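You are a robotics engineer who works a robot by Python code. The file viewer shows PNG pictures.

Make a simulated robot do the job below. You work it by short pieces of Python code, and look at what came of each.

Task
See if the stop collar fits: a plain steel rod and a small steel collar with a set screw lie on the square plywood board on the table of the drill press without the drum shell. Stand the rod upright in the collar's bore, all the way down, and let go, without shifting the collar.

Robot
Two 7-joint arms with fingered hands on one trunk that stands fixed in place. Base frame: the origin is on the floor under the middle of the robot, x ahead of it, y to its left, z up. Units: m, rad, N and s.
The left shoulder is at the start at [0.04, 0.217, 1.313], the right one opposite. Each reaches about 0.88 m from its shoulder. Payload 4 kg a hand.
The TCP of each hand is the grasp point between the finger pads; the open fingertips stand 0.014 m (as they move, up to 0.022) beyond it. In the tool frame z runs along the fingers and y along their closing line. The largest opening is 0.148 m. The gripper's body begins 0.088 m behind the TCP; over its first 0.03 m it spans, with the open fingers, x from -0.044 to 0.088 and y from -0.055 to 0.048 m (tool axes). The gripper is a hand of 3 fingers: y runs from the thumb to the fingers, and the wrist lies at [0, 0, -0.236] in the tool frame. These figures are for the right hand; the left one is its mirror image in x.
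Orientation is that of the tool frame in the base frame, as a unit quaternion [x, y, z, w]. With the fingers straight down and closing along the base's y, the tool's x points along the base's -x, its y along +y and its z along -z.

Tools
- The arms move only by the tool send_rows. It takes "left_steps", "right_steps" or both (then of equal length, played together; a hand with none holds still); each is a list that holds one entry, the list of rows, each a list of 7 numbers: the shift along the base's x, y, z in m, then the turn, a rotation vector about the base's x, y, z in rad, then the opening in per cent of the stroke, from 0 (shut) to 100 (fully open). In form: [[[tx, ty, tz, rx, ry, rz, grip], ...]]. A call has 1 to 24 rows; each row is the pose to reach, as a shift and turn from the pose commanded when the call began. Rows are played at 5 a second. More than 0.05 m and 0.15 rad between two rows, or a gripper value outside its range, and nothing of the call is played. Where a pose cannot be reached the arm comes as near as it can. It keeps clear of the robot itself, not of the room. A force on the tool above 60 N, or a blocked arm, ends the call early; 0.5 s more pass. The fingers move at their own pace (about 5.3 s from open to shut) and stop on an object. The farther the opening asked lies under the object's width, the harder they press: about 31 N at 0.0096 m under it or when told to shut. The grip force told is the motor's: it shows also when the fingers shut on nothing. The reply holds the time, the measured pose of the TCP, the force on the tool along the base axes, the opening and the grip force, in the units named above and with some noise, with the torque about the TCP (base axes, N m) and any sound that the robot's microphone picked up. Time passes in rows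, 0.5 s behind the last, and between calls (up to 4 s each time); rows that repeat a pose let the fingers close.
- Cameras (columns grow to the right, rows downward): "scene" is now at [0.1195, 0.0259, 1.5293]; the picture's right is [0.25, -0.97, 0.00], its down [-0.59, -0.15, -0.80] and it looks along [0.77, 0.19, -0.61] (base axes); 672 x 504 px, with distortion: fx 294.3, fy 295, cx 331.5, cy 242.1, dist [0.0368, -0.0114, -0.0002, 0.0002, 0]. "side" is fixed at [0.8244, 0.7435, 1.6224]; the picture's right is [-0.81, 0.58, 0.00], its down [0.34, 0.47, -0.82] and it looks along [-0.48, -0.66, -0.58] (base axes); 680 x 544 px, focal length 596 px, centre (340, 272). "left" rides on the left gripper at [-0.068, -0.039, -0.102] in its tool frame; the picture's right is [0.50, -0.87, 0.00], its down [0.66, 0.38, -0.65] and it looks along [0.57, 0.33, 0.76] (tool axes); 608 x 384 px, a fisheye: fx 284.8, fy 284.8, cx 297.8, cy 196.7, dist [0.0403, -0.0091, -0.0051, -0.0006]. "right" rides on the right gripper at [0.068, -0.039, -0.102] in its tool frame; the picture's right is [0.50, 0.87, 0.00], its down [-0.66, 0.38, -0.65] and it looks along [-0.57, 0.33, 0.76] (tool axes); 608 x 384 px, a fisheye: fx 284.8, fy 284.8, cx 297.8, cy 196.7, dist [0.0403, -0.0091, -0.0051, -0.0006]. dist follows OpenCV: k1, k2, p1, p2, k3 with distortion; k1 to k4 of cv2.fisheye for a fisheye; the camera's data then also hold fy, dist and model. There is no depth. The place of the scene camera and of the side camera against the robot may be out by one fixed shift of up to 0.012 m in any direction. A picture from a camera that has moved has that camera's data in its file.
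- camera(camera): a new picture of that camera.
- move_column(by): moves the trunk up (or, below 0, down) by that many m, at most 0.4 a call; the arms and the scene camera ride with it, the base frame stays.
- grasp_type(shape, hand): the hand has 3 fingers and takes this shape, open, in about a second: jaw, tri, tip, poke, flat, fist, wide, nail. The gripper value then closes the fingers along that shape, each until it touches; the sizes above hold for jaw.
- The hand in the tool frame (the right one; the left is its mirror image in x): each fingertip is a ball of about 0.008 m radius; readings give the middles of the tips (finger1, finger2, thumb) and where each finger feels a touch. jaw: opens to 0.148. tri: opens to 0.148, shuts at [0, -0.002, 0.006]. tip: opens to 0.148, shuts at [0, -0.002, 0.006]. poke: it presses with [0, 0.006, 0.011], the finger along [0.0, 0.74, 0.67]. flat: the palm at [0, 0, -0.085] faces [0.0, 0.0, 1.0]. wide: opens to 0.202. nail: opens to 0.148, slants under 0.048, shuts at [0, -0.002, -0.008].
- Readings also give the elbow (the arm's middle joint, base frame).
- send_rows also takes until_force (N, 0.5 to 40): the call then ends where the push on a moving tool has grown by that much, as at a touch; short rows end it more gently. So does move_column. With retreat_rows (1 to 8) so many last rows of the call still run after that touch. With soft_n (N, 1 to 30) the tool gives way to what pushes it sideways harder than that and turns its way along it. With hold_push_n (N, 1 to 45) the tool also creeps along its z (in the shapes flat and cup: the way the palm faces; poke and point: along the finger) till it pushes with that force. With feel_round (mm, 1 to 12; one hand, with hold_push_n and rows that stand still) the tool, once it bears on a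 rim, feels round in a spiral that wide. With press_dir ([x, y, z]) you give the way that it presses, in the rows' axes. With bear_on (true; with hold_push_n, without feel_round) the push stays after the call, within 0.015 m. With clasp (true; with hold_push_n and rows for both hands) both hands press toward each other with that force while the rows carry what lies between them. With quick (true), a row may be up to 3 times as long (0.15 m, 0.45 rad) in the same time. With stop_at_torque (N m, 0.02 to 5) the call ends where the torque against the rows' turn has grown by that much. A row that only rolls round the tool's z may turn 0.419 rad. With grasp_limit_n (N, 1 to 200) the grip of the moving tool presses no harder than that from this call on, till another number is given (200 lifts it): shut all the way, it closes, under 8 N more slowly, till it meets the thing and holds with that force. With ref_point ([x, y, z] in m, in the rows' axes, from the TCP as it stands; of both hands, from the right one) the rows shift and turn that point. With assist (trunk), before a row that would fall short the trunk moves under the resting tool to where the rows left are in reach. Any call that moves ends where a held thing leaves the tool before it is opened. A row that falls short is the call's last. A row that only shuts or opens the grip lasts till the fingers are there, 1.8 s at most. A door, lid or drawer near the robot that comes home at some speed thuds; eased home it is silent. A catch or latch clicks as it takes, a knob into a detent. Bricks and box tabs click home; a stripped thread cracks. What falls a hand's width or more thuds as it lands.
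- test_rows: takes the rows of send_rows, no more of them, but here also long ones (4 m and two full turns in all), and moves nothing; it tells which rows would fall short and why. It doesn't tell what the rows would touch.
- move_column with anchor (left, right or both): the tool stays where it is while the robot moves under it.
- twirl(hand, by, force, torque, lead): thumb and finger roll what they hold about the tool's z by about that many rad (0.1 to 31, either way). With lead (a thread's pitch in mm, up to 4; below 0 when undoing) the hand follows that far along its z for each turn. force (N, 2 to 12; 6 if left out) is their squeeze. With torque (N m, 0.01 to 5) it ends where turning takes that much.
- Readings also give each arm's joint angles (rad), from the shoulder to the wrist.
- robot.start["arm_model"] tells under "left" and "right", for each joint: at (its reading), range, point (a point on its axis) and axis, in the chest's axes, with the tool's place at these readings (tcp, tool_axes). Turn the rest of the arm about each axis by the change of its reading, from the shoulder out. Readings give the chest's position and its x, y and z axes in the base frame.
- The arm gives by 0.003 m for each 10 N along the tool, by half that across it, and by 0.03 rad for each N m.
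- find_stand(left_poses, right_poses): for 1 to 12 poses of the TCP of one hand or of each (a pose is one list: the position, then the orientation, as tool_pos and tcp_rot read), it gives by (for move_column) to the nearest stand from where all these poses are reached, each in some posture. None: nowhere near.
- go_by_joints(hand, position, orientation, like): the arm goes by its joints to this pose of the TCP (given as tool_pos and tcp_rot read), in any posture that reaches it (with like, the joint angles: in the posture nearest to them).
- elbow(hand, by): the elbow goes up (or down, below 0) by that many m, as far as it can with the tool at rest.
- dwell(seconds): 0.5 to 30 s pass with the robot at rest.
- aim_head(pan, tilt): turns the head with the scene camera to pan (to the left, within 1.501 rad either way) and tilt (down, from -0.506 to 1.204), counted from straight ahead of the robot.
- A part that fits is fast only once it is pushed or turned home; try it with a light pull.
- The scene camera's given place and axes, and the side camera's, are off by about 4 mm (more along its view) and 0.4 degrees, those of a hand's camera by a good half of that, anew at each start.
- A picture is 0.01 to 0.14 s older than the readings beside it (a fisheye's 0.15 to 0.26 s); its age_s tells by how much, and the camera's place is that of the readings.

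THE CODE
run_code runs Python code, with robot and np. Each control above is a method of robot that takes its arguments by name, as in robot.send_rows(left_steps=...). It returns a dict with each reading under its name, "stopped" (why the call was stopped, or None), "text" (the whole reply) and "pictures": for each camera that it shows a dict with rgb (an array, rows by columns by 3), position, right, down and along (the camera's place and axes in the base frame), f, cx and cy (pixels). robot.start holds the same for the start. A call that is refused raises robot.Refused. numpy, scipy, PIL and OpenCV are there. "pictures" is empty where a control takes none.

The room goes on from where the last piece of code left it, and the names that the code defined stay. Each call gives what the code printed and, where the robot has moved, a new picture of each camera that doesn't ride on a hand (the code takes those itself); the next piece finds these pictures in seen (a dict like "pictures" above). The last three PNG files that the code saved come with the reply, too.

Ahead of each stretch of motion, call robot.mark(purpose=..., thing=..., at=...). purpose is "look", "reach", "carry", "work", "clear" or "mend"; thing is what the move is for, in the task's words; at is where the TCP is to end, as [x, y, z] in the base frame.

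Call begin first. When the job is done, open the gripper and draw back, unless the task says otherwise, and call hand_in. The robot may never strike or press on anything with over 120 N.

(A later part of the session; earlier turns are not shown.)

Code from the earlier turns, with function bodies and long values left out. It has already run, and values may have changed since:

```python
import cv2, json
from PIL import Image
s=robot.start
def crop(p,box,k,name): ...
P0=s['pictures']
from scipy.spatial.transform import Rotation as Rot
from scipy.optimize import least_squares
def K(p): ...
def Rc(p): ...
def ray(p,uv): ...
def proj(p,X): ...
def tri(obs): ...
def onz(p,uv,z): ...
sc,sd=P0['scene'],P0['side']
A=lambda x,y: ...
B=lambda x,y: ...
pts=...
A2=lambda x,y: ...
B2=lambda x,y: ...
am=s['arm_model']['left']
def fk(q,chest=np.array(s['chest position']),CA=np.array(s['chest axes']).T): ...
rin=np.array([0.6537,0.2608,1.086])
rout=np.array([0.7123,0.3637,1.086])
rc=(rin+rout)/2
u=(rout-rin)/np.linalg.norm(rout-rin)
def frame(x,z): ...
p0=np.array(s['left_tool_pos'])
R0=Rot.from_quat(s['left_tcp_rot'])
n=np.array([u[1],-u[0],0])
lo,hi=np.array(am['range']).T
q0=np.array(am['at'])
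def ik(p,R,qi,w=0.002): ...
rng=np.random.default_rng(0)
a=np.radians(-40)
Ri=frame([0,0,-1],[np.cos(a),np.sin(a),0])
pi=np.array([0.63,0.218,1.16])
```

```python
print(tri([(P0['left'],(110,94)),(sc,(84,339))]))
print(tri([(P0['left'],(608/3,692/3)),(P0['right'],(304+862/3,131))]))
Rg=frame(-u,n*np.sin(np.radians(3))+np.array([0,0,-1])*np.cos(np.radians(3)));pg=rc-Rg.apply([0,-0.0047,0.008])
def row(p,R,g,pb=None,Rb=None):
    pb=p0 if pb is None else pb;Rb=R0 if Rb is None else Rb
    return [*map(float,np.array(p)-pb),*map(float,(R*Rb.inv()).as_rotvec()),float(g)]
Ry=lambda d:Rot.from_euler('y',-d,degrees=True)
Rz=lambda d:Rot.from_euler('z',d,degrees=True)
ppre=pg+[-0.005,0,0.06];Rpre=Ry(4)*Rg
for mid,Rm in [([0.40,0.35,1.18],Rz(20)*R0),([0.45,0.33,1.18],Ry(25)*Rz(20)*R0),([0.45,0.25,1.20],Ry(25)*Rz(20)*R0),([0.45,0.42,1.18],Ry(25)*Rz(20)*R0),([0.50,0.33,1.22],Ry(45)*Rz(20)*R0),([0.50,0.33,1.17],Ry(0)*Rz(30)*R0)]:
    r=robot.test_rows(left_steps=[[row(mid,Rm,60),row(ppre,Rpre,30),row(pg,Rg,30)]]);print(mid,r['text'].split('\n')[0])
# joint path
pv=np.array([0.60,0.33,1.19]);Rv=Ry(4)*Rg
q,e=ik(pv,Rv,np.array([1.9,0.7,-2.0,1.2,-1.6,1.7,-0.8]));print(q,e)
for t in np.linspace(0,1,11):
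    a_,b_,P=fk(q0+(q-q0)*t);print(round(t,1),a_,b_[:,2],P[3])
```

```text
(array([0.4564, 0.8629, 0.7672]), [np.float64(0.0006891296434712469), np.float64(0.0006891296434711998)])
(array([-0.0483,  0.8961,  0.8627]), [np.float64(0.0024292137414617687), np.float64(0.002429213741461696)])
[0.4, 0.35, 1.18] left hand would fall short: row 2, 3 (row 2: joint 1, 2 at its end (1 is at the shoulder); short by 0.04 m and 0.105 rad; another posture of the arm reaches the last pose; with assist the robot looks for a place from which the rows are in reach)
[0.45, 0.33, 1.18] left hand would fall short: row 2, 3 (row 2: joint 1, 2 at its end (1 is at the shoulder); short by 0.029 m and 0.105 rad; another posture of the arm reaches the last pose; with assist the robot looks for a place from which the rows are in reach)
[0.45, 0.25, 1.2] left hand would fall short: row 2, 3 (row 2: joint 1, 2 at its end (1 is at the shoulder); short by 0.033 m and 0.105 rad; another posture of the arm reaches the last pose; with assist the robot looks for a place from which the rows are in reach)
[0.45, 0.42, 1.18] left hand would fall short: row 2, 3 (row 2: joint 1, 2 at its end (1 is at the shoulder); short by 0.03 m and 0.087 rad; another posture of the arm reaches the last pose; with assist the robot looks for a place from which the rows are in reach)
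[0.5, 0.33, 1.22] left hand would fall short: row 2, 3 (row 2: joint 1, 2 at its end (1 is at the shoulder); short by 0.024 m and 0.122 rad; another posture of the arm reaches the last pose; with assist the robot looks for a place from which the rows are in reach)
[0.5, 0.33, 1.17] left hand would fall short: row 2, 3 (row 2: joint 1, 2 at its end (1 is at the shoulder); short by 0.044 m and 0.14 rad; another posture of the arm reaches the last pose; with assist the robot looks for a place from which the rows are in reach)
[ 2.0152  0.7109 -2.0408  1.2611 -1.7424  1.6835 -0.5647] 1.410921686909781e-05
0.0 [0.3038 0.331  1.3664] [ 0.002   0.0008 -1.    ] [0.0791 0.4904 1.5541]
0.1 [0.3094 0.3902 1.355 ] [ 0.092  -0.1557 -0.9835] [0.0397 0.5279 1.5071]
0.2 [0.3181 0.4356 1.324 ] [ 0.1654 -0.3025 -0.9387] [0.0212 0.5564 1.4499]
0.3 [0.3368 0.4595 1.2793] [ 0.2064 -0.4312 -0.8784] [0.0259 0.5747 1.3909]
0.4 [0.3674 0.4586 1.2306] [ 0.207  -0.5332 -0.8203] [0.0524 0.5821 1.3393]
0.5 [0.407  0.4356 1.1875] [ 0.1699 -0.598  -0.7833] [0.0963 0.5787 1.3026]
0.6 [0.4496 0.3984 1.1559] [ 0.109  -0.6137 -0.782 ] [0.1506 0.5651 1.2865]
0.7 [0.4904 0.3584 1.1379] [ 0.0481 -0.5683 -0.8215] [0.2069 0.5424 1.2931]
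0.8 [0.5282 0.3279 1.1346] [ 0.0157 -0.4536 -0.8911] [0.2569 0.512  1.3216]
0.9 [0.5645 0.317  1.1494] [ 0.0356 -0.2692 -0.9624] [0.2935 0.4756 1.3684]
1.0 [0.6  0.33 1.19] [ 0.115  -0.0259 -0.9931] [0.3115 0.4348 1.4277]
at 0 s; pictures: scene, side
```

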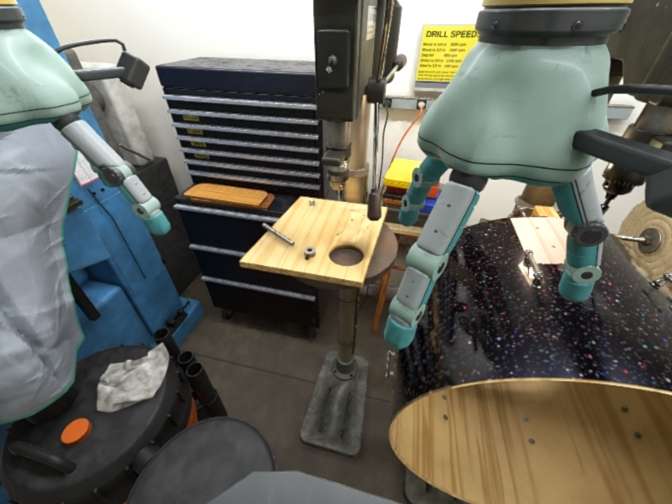

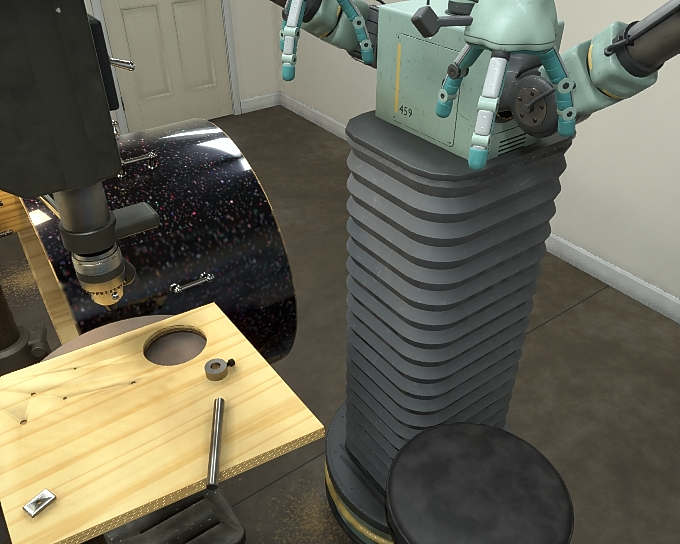

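```python
def snap(cam,N=1):
    acc=0;pos=[];ax=[]
    for i in range(N):
        r=robot.camera(camera=cam);p=r['pictures'][cam];acc=acc+p['rgb'].astype(float);pos.append(p['position']);ax.append([p['right'],p['down'],p['along']])
    p=dict(p);p['f32']=acc/N;p['rgb']=np.clip(acc/N+.5,0,255).astype(np.uint8);p['position']=np.mean(pos,0);p['right'],p['down'],p['along']=np.mean(ax,0);p['r']=r
    return p
SD0=snap('side',8);SC0=snap('scene',8);RT0=snap('right',6)
print(SD0['r']['text'])
crop(SD0,(196,350,244,390),20,'a.png');crop(SC0,(295,240,325,265),30,'b.png')
tips=np.array([[0.071,0.041,0.006],[-0.071,0.041,0.006],[0,-0.082,0.006]])
for pv in ([0.55,0.33,1.21],[0.52,0.33,1.20],[0.53,0.335,1.18]):
  pv=np.array(pv);Rv=Rg
  q,e=ik(pv,Rv,np.array([1.8,1.0,-1.6,1.5,-1.6,1.8,-0.8]));print(q,e)
  for t in np.linspace(0.4,1,7):
    a_,b_,P=fk(q0+(q-q0)*t);T=a_+tips@b_.T;print(round(t,1),a_,T[:,2].min().round(3),T[:,0].max().round(3),P[3])
```

```text
taken
[ 1.9801  0.8155 -1.8326  1.4192 -1.945   1.9551 -0.5781] 1.2293732316343968e-05
0.4 [0.3437 0.4601 1.2489] 1.21 0.401 [0.0415 0.5811 1.3526]
0.5 [0.377  0.4438 1.211 ] 1.165 0.439 [0.0797 0.5811 1.3155]
0.6 [0.415  0.4138 1.1834] 1.135 0.48 [0.1289 0.5719 1.2965]
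0.7 [0.4529 0.3785 1.1684] 1.122 0.519 [0.1818 0.5543 1.2981]
0.8 [0.488  0.3477 1.1666] 1.128 0.555 [0.231  0.5294 1.3204]
0.9 [0.5203 0.3298 1.1791] 1.153 0.589 [0.2696 0.4985 1.3607]
1.0 [0.55 0.33 1.21] 1.202 0.621 [0.2922 0.4628 1.4144]
[ 1.9709  0.8957 -1.8018  1.579  -1.9697  1.9559 -0.4921] 1.5542843028613302e-05
0.4 [0.3318 0.4547 1.2514] 1.216 0.389 [0.0335 0.58   1.3614]
0.5 [0.3612 0.44   1.215 ] 1.173 0.423 [0.0676 0.582  1.3242]
0.6 [0.3954 0.4125 1.188 ] 1.143 0.46 [0.1129 0.5758 1.3034]
0.7 [0.4302 0.3798 1.1723] 1.129 0.497 [0.1628 0.5618 1.3018]
0.8 [0.4626 0.3503 1.1684] 1.132 0.53 [0.2105 0.5411 1.3198]
0.9 [0.4924 0.3318 1.1767] 1.152 0.561 [0.2493 0.5147 1.3555]
1.0 [0.52 0.33 1.2 ] 1.192 0.591 [0.2739 0.4836 1.4049]
[ 1.9247  0.8909 -1.8026  1.548  -1.974   1.9108 -0.4967] 1.5224445335277098e-05
0.4 [0.3361 0.4589 1.2464] 1.211 0.394 [0.0349 0.5801 1.361 ]
0.5 [0.3658 0.445  1.2075] 1.166 0.428 [0.0685 0.582  1.3231]
0.6 [0.4005 0.4178 1.1775] 1.133 0.466 [0.1135 0.5756 1.3009]
0.7 [0.4359 0.3851 1.1589] 1.116 0.503 [0.1635 0.5614 1.2976]
0.8 [0.4693 0.3554 1.1522] 1.116 0.537 [0.2118 0.5404 1.3135]
0.9 [0.5005 0.3369 1.1583] 1.134 0.57 [0.2521 0.5137 1.347 ]
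1.0 [0.53  0.335 1.18 ] 1.172 0.601 [0.2791 0.4824 1.3944]
at 0 s; pictures: a.png, b.png
```

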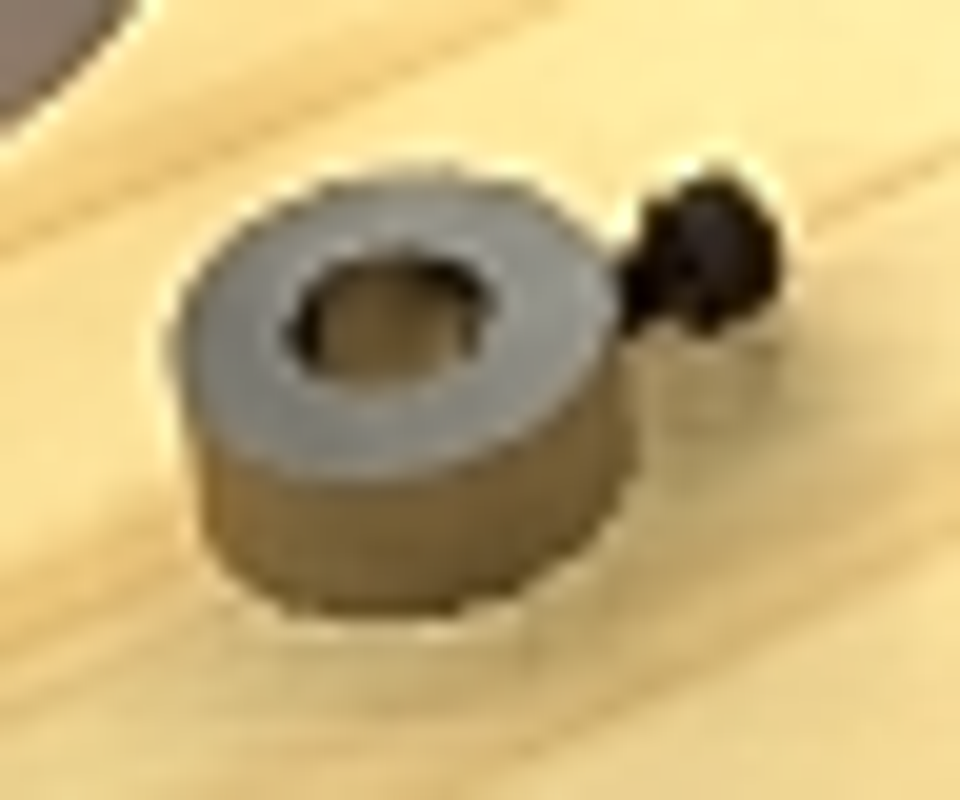

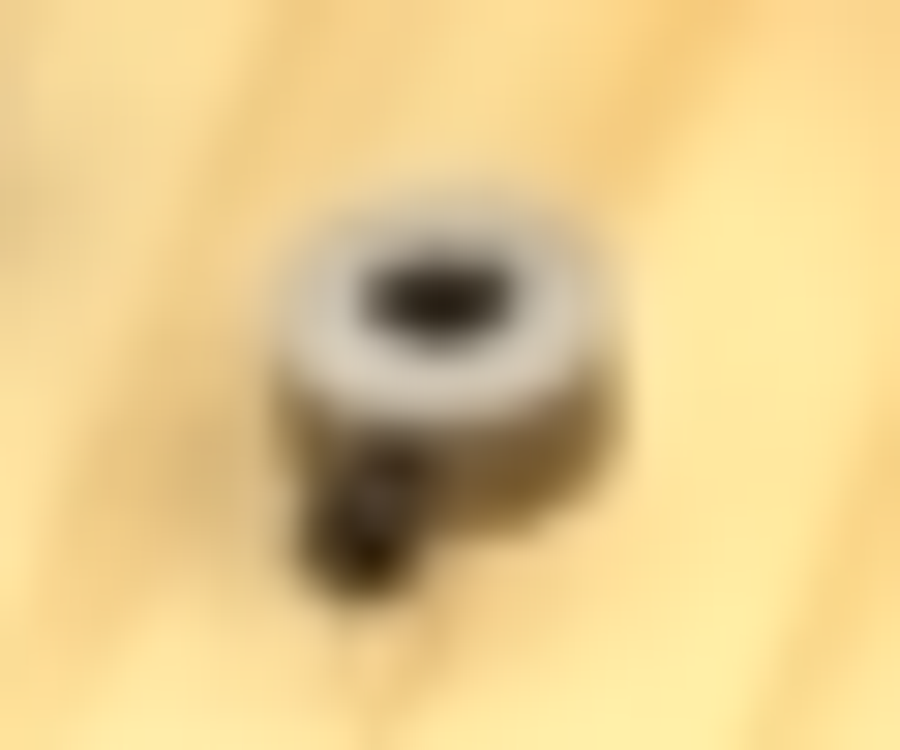

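```python
pv=np.array([0.55,0.33,1.21]);q,e=ik(pv,Rg,np.array([1.8,1.0,-1.6,1.5,-1.6,1.8,-0.8]))
robot.mark(purpose='reach',thing='steel rod',at=pg.tolist())
r=robot.go_by_joints(hand='left',position=pv.tolist(),orientation=Rg.as_quat().tolist(),like=q.tolist())
print(r['text'])
L1=snap('left',4);crop(L1,(0,0,608,384),2,'a.png')
print({k:v for k,v in L1.items() if k not in('rgb','f32','r')},L1['r'].keys())
```

```text
time_s: 5.9
left_tool_pos: [0.5495, 0.331, 1.2091]
left_tcp_rot: [-0.502, 0.864, -0.024, 0.014]
left_contact_force: [0.3, -0.1, 0.2]
left_moment: [0.01, -0.01, -0.01]
left_finger_gap: 0.1479
left_gripper_force: 0.1
left_shape: jaw
left_fingertips: [[-0.0703, 0.0412, 0.0054], [0.0714, 0.0411, 0.0053], [-0.0006, -0.0823, 0.0059]]
left_joint angles: [1.988, 0.829, -1.824, 1.45, -1.951, 1.963, -0.564]
left_elbow: [0.2894, 0.4665, 1.4156]
right_tool_pos: [0.3117, -0.0266, 1.3616]
right_tcp_rot: [0.0, 1.0, -0.001, -0.002]
right_contact_force: [-0.8, 0.1, -0.4]
right_moment: [0.01, 0.0, 0.03]
right_finger_gap: 0.1478
right_gripper_force: 0.0
right_shape: jaw
right_fingertips: [[0.07, 0.0411, 0.0057], [-0.0705, 0.0416, 0.006], [-0.0001, -0.0819, 0.0052]]
right_joint angles: [2.066, 0.258, -1.143, 1.876, -1.84, 2.424, 2.478]
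right_elbow: [0.347, -0.2837, 1.4925]
trunk travel left (down, up): [-0.483, 0.023]
chest position: [0.0061, 0.0015, 1.3115]
chest axes: [[1.0, 0.0, -0.0044], [0.0, 1.0, -0.0013], [0.0044, 0.0013, 1.0]]
head pan, tilt: [0.248, 0.646]
{'position': array([0.6115, 0.3735, 1.3142]), 'right': array([ 0.5043, -0.8623,  0.0468]), 'down': array([-0.6824, -0.3647,  0.6335]), 'along': array([-0.5292, -0.3514, -0.7723]), 'f': 284.8, 'cx': 297.8, 'cy': 196.7, 'fy': 284.8, 'dist': array([ 0.0403, -0.0091, -0.0051, -0.0006]), 'model': 'fisheye', 'age_s': 0.212} dict_keys(['stopped', 'text', 'taken', 'pictures'])
at 6 s; pictures: scene, side, a.png
```

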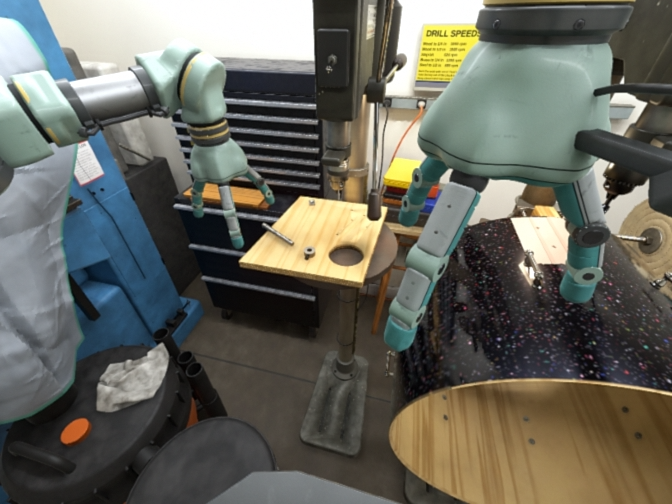

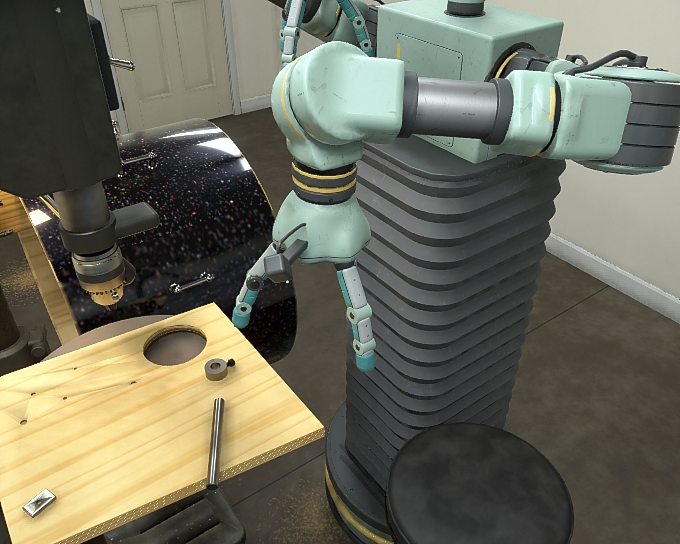

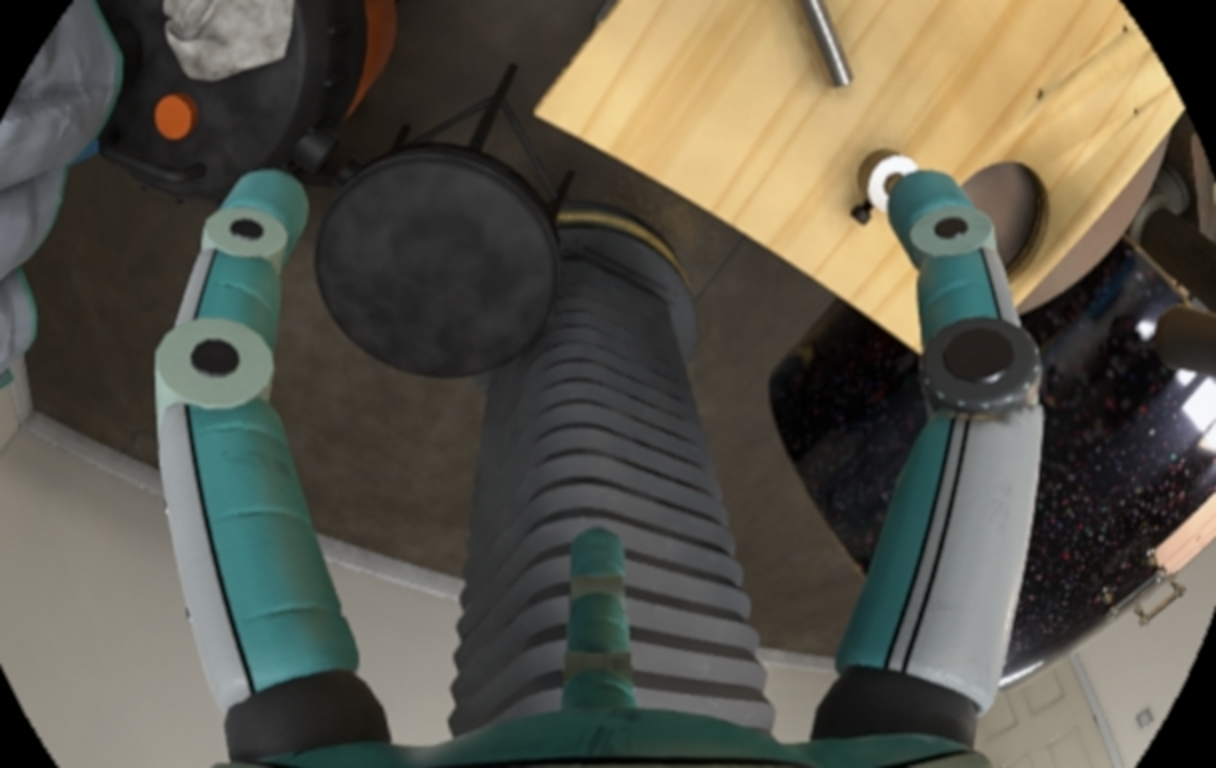

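```python
r1=r;SD1=snap('side',4);SC1=snap('scene',4)
def pose(r): return np.array(r['left_tool_pos']),Rot.from_quat(r['left_tcp_rot'])
def tipsw(r):
    p,R=pose(r);return p+R.apply(np.array(r['left_fingertips']))
def view(p,box,k,name=None,pts=(),lines=(),gam=1):
    src=p.get('f32',p['rgb'].astype(float))[box[1]:box[3],box[0]:box[2]]
    im=cv2.resize(src.astype(np.float32),None,fx=k,fy=k,interpolation=cv2.INTER_CUBIC)
    im=np.ascontiguousarray((255*(np.clip(im,0,255)/255)**gam).astype(np.uint8))
    T=lambda uv:((np.array(uv).reshape(-1,2)-box[:2]+.5)*k-.5)
    for X in pts:
        c=T(proj(p,X))[0];cv2.circle(im,tuple(np.round(c).astype(int).tolist()),3,(255,0,0),-1)
    for Ln in lines:
        cv2.polylines(im,[np.round(T(proj(p,Ln))*16).astype(np.int32)],False,(255,0,0),1,cv2.LINE_AA,4)
    if name: Image.fromarray(im).save(name)
    return im
def circ(c,nrm,rad,N=49):
    nrm=np.array(nrm,float)/np.linalg.norm(nrm);a=np.cross(nrm,[0.3,0.5,0.2]);a/=np.linalg.norm(a);b=np.cross(nrm,a);t=np.linspace(0,2*np.pi,N)[:,None]
    return np.array(c)+rad*(np.cos(t)*a+np.sin(t)*b)
ball=lambda p,c,rad=0.008:circ(c,c-p['position'],rad)
T=tipsw(r)
view(SD1,(220,280,400,390),6,'a.png',T,[ball(SD1,c) for c in T])
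view(SC1,(180,180,290,260),9,'b.png',T,[ball(SC1,c) for c in T])
view(L1,(250,0,608,160),3,'c.png',[[0.5716,0.3616,1.0787],[0.6537,0.2608,1.087],[0.6335,0.2101,1.0938]],[circ([0.6335,0.2101,1.0938],[0,0,1],0.014)])
print(SC1['position'],SC1['along'],SC0['position'],SC0['along'])
```

```text
[0.1212 0.0258 1.5291] [ 0.7712  0.195  -0.606 ] [0.1195 0.0259 1.5293] [ 0.7719  0.1949 -0.6051]
at 6 s; pictures: a.png, b.png, c.png
```

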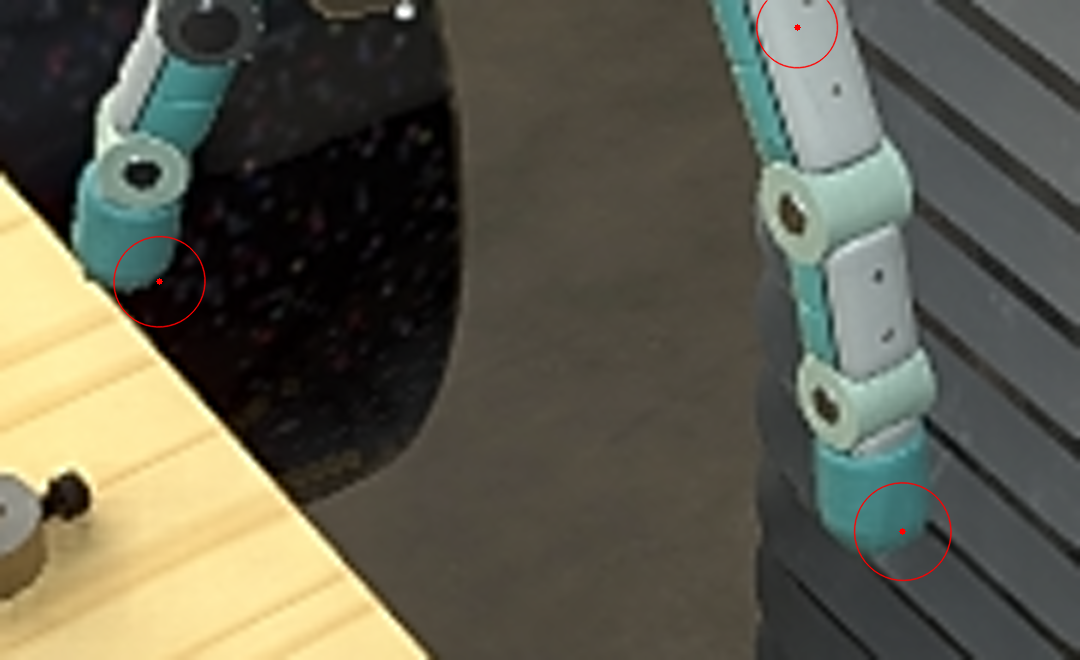

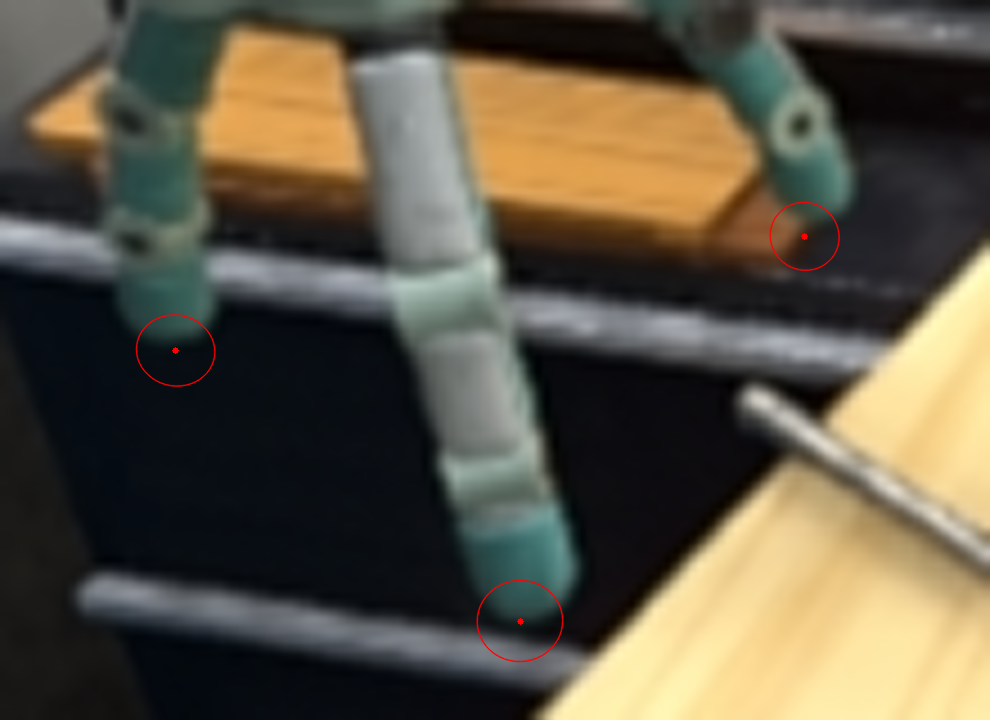

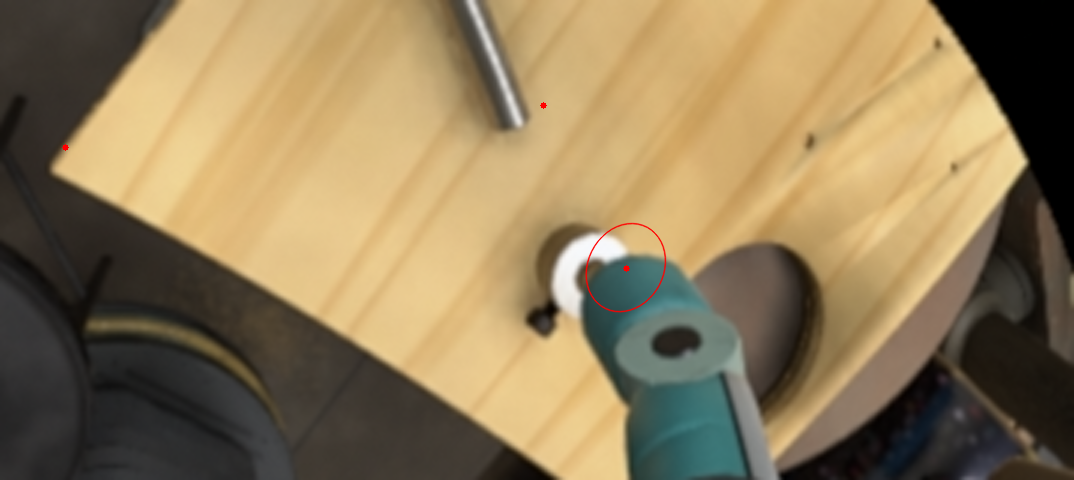

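```python
U=lambda box,k:(lambda x,y:(box[0]+(x+.5)/k-.5,box[1]+(y+.5)/k-.5))
a_=U((220,280),6);b_=U((180,180),9);c_=U((250,0),3)
X1,e1=tri([(SD1,a_(125,241)),(SC1,b_(816,184))]);X2,e2=tri([(SD1,a_(873,502)),(SC1,b_(167,300))])
print(X1-T[2],e1,X2-T[0],e2)
off=((X1-T[2])+(X2-T[0]))/2
print('fixed',rin-off,rout-off,np.array([0.5716,0.3616,1.0787])-off)
zb=1.0787-off[2]
print('hand',onz(L1,c_(514,125),zb+.006),onz(L1,c_(50,170),zb))
view(L1,(0,0,608,384),2,'a.png',T,[ball(L1,c) for c in T])
```

```text
[ 0.0052 -0.0017  0.011 ] [np.float64(0.0005542291440190435), np.float64(0.0005542291440192015)] [0.0056 0.0011 0.0103] [np.float64(0.0013766567517888495), np.float64(0.001376656751788657)]
fixed [0.6483 0.2611 1.0754] [0.7069 0.364  1.0754] [0.5662 0.3619 1.0681]
hand [0.6455 0.2579 1.0741] [0.5618 0.3617 1.0681]
at 6 s; pictures: a.png
```

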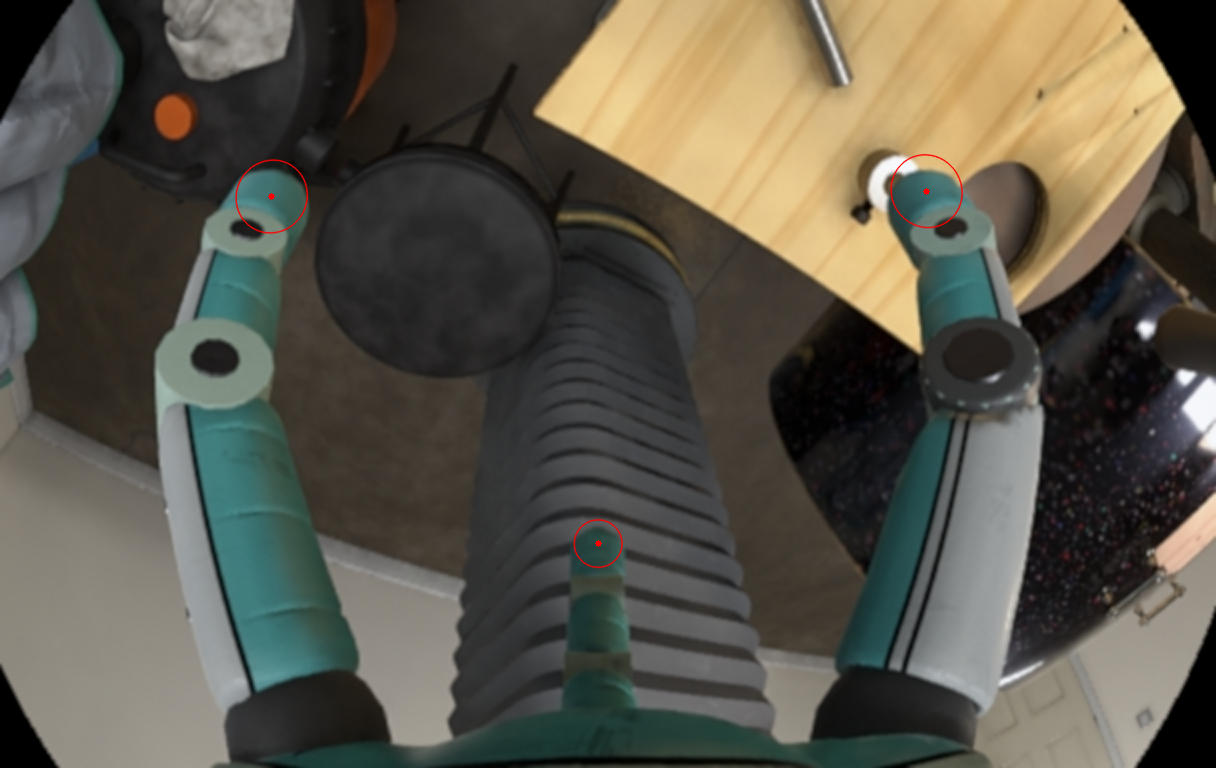

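```python
cp,cR=pv.copy(),Rg   # commanded pose
rc2=np.array([0.675,0.3115,1.077])
Rg=frame(-u,[0,0,-1]);pg=rc2+0.003*u-Rg.apply([0,-0.0047,0.008])
ppre=pg+[0,0,0.03]
sm=lambda t:t*t*(3-2*t)
def slerp(Ra,Rb,t): return Rot.from_rotvec((Rb*Ra.inv()).as_rotvec()*t)*Ra
N=19;rows=[]
ctrl=np.array([ppre[0]-0.01,ppre[1],1.18])
for i in range(1,N+1):
    t=sm(i/N);p=(1-t)**2*cp+2*t*(1-t)*ctrl+t*t*ppre
    rows.append(row(p,slerp(cR,Rg,t),100-70*i/N,cp,cR))
tr=robot.test_rows(left_steps=[rows+[row(pg,Rg,30,cp,cR)]]);print(tr['text'])
if 'fall short' not in tr['text']:
    robot.mark(purpose='reach',thing='steel rod',at=pg.tolist())
    r=robot.send_rows(left_steps=[rows]);cp,cR=ppre.copy(),Rg
    def show(r): print('\n'.join(l for l in r['text'].split('\n') if not l.startswith(('right_','head','trunk'))))
    show(r);r2=r
    L2=snap('left',4);SD2=snap('side',4);SC2=snap('scene',4);T=tipsw(r)
    view(L2,(0,0,608,384),2,'a.png',T,[np.linspace(rc2-.06*u,rc2+.06*u,20)])
    view(SD2,(130,350,290,510),6,'b.png')
```

```text
every row is in reach
left fingertips at the last pose, as now bent (base frame): [[0.672, 0.398, 1.079], [0.602, 0.275, 1.079], [0.744, 0.276, 1.079]]
time_s: 10.5
left_tool_pos: [0.676, 0.3162, 1.1153]
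left_tcp_rot: [-0.502, 0.865, 0.0, 0.0]
left_contact_force: [-0.1, 0.2, -0.7]
left_moment: [0.05, 0.01, 0.0]
left_finger_gap: 0.0442
left_gripper_force: 0.1
left_shape: jaw
left_fingertips: [[-0.0255, 0.0141, 0.0069], [0.0249, 0.0146, 0.0056], [0.0005, -0.0302, 0.0061]]
left_joint angles: [1.705, 0.372, -1.874, 0.518, -1.89, 1.88, -0.993]
left_elbow: [0.3846, 0.3218, 1.3499]
left joints allow a turn about the tool's z of: [1.92, -4.014]
chest position: [0.0074, 0.0016, 1.3128]
chest axes: [[1.0, 0.0, -0.0051], [0.0, 1.0, -0.0008], [0.0051, 0.0008, 1.0]]
at 10 s; pictures: scene, side, a.png, b.png
```

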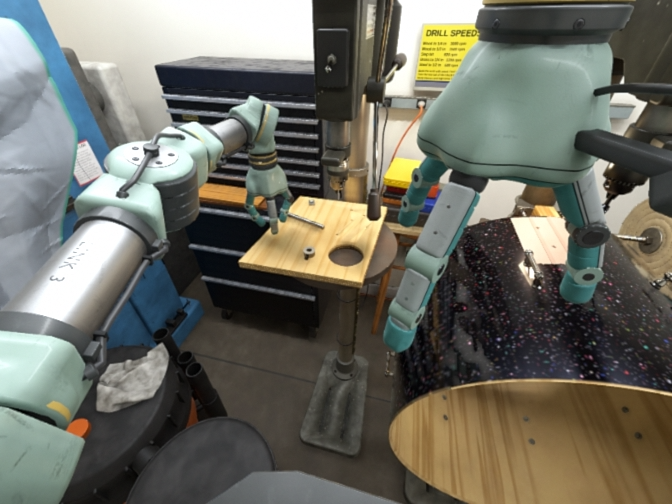

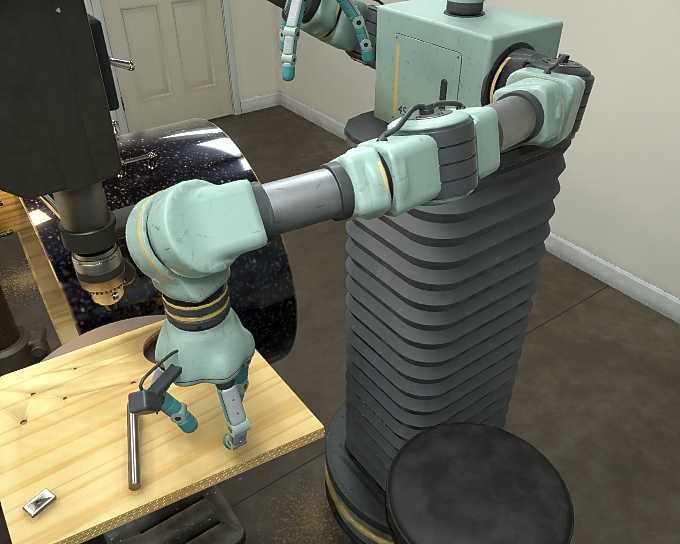

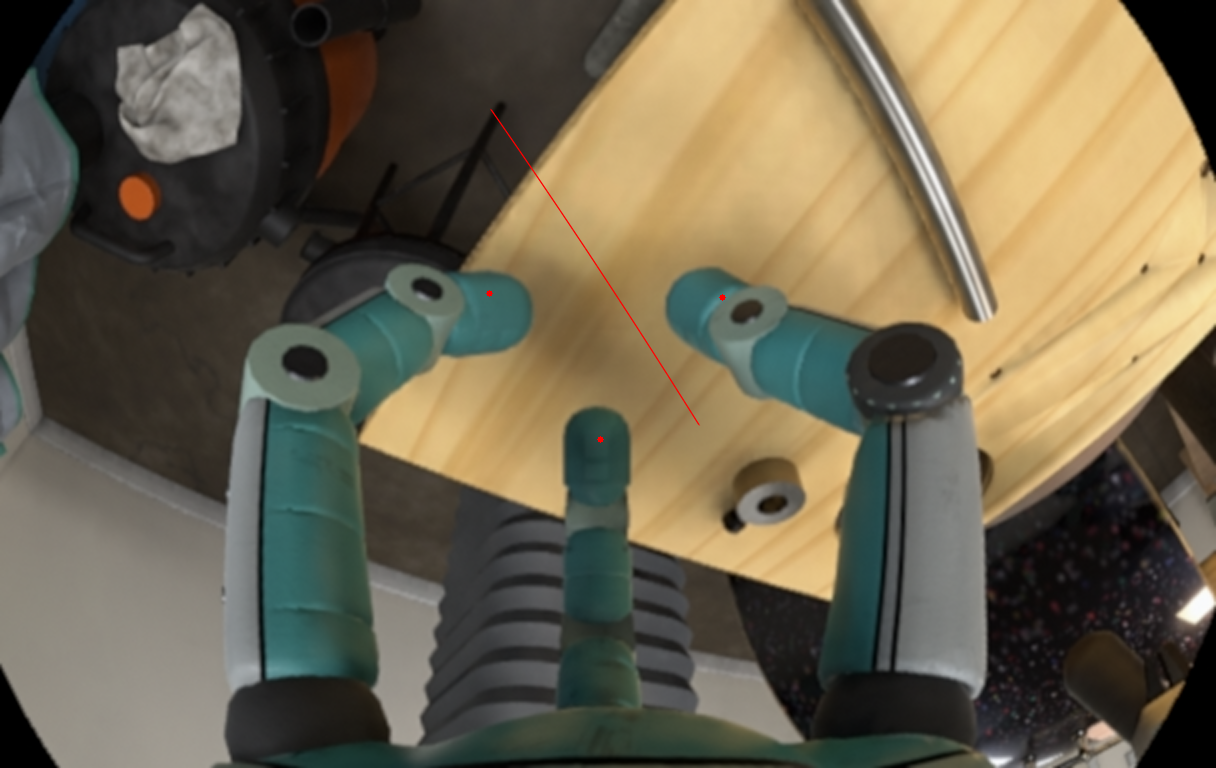

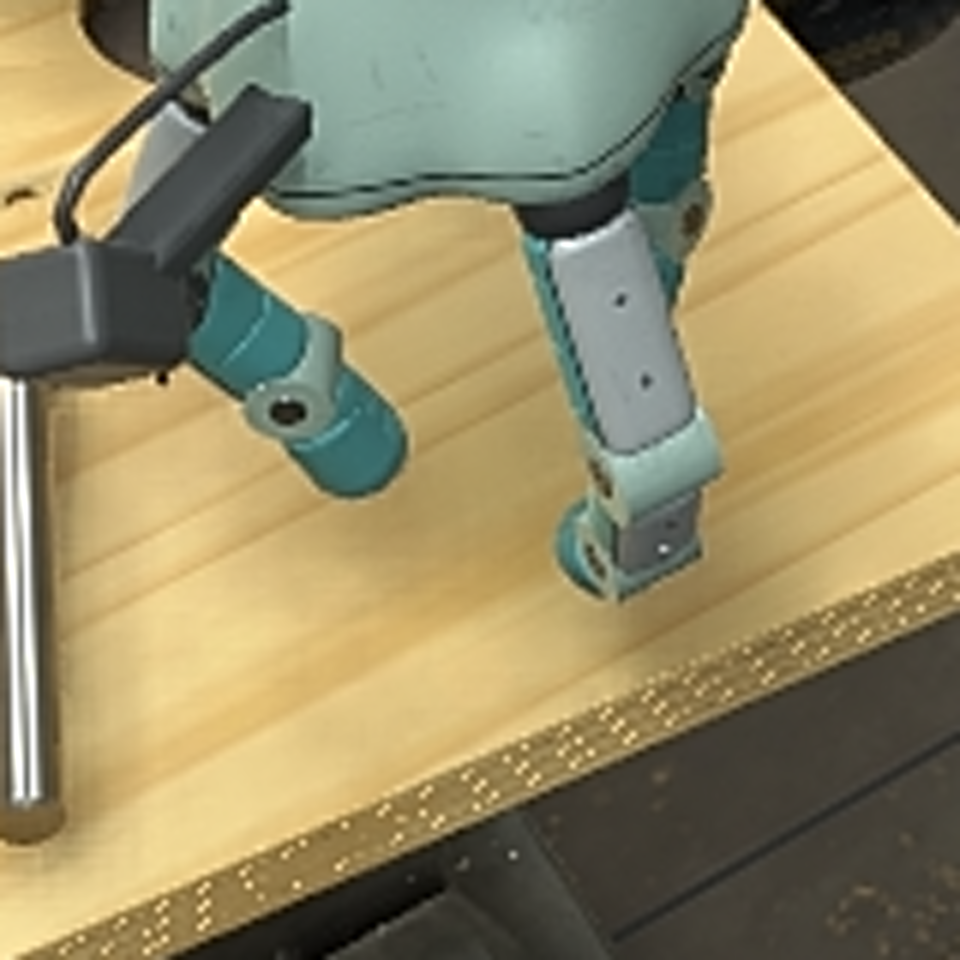

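```python
L3=snap('left',6);SD3=snap('side',6);SC3=snap('scene',6);RT3=snap('right',6)
print(r['stopped'],[k for k in r.keys()])
print(np.abs(L3['f32']-L2['f32'])[0:170,390:510].mean(),np.abs(SD3['f32']-SD2['f32'])[400:500,120:150].mean())
print(L3['position'],L2['position'])
view(L3,(330,0,608,280),4,'a.png');view(SD3,(90,350,200,510),6,'b.png');view(SC3,(235,150,395,290),7,'c.png')
```

```text
None ['stopped', 'text', 'time_s', 'left_tool_pos', 'left_tcp_rot', 'left_contact_force', 'left_moment', 'left_finger_gap', 'left_gripper_force', 'left_shape', 'left_fingertips', 'left_joint angles', 'left_elbow', 'right_tool_pos', 'right_tcp_rot', 'right_contact_force', 'right_moment', 'right_finger_gap', 'right_gripper_force', 'right_shape', 'right_fingertips', 'right_joint angles', 'right_elbow', "left joints allow a turn about the tool's z of", 'trunk travel left (down, up)', 'chest position', 'chest axes', 'head pan, tilt', 'pictures']
1.9692347494553377 0.39437037037037037
[0.7431 0.357  1.2157] [0.7431 0.357  1.2157]
at 10 s; pictures: a.png, b.png, c.png
```

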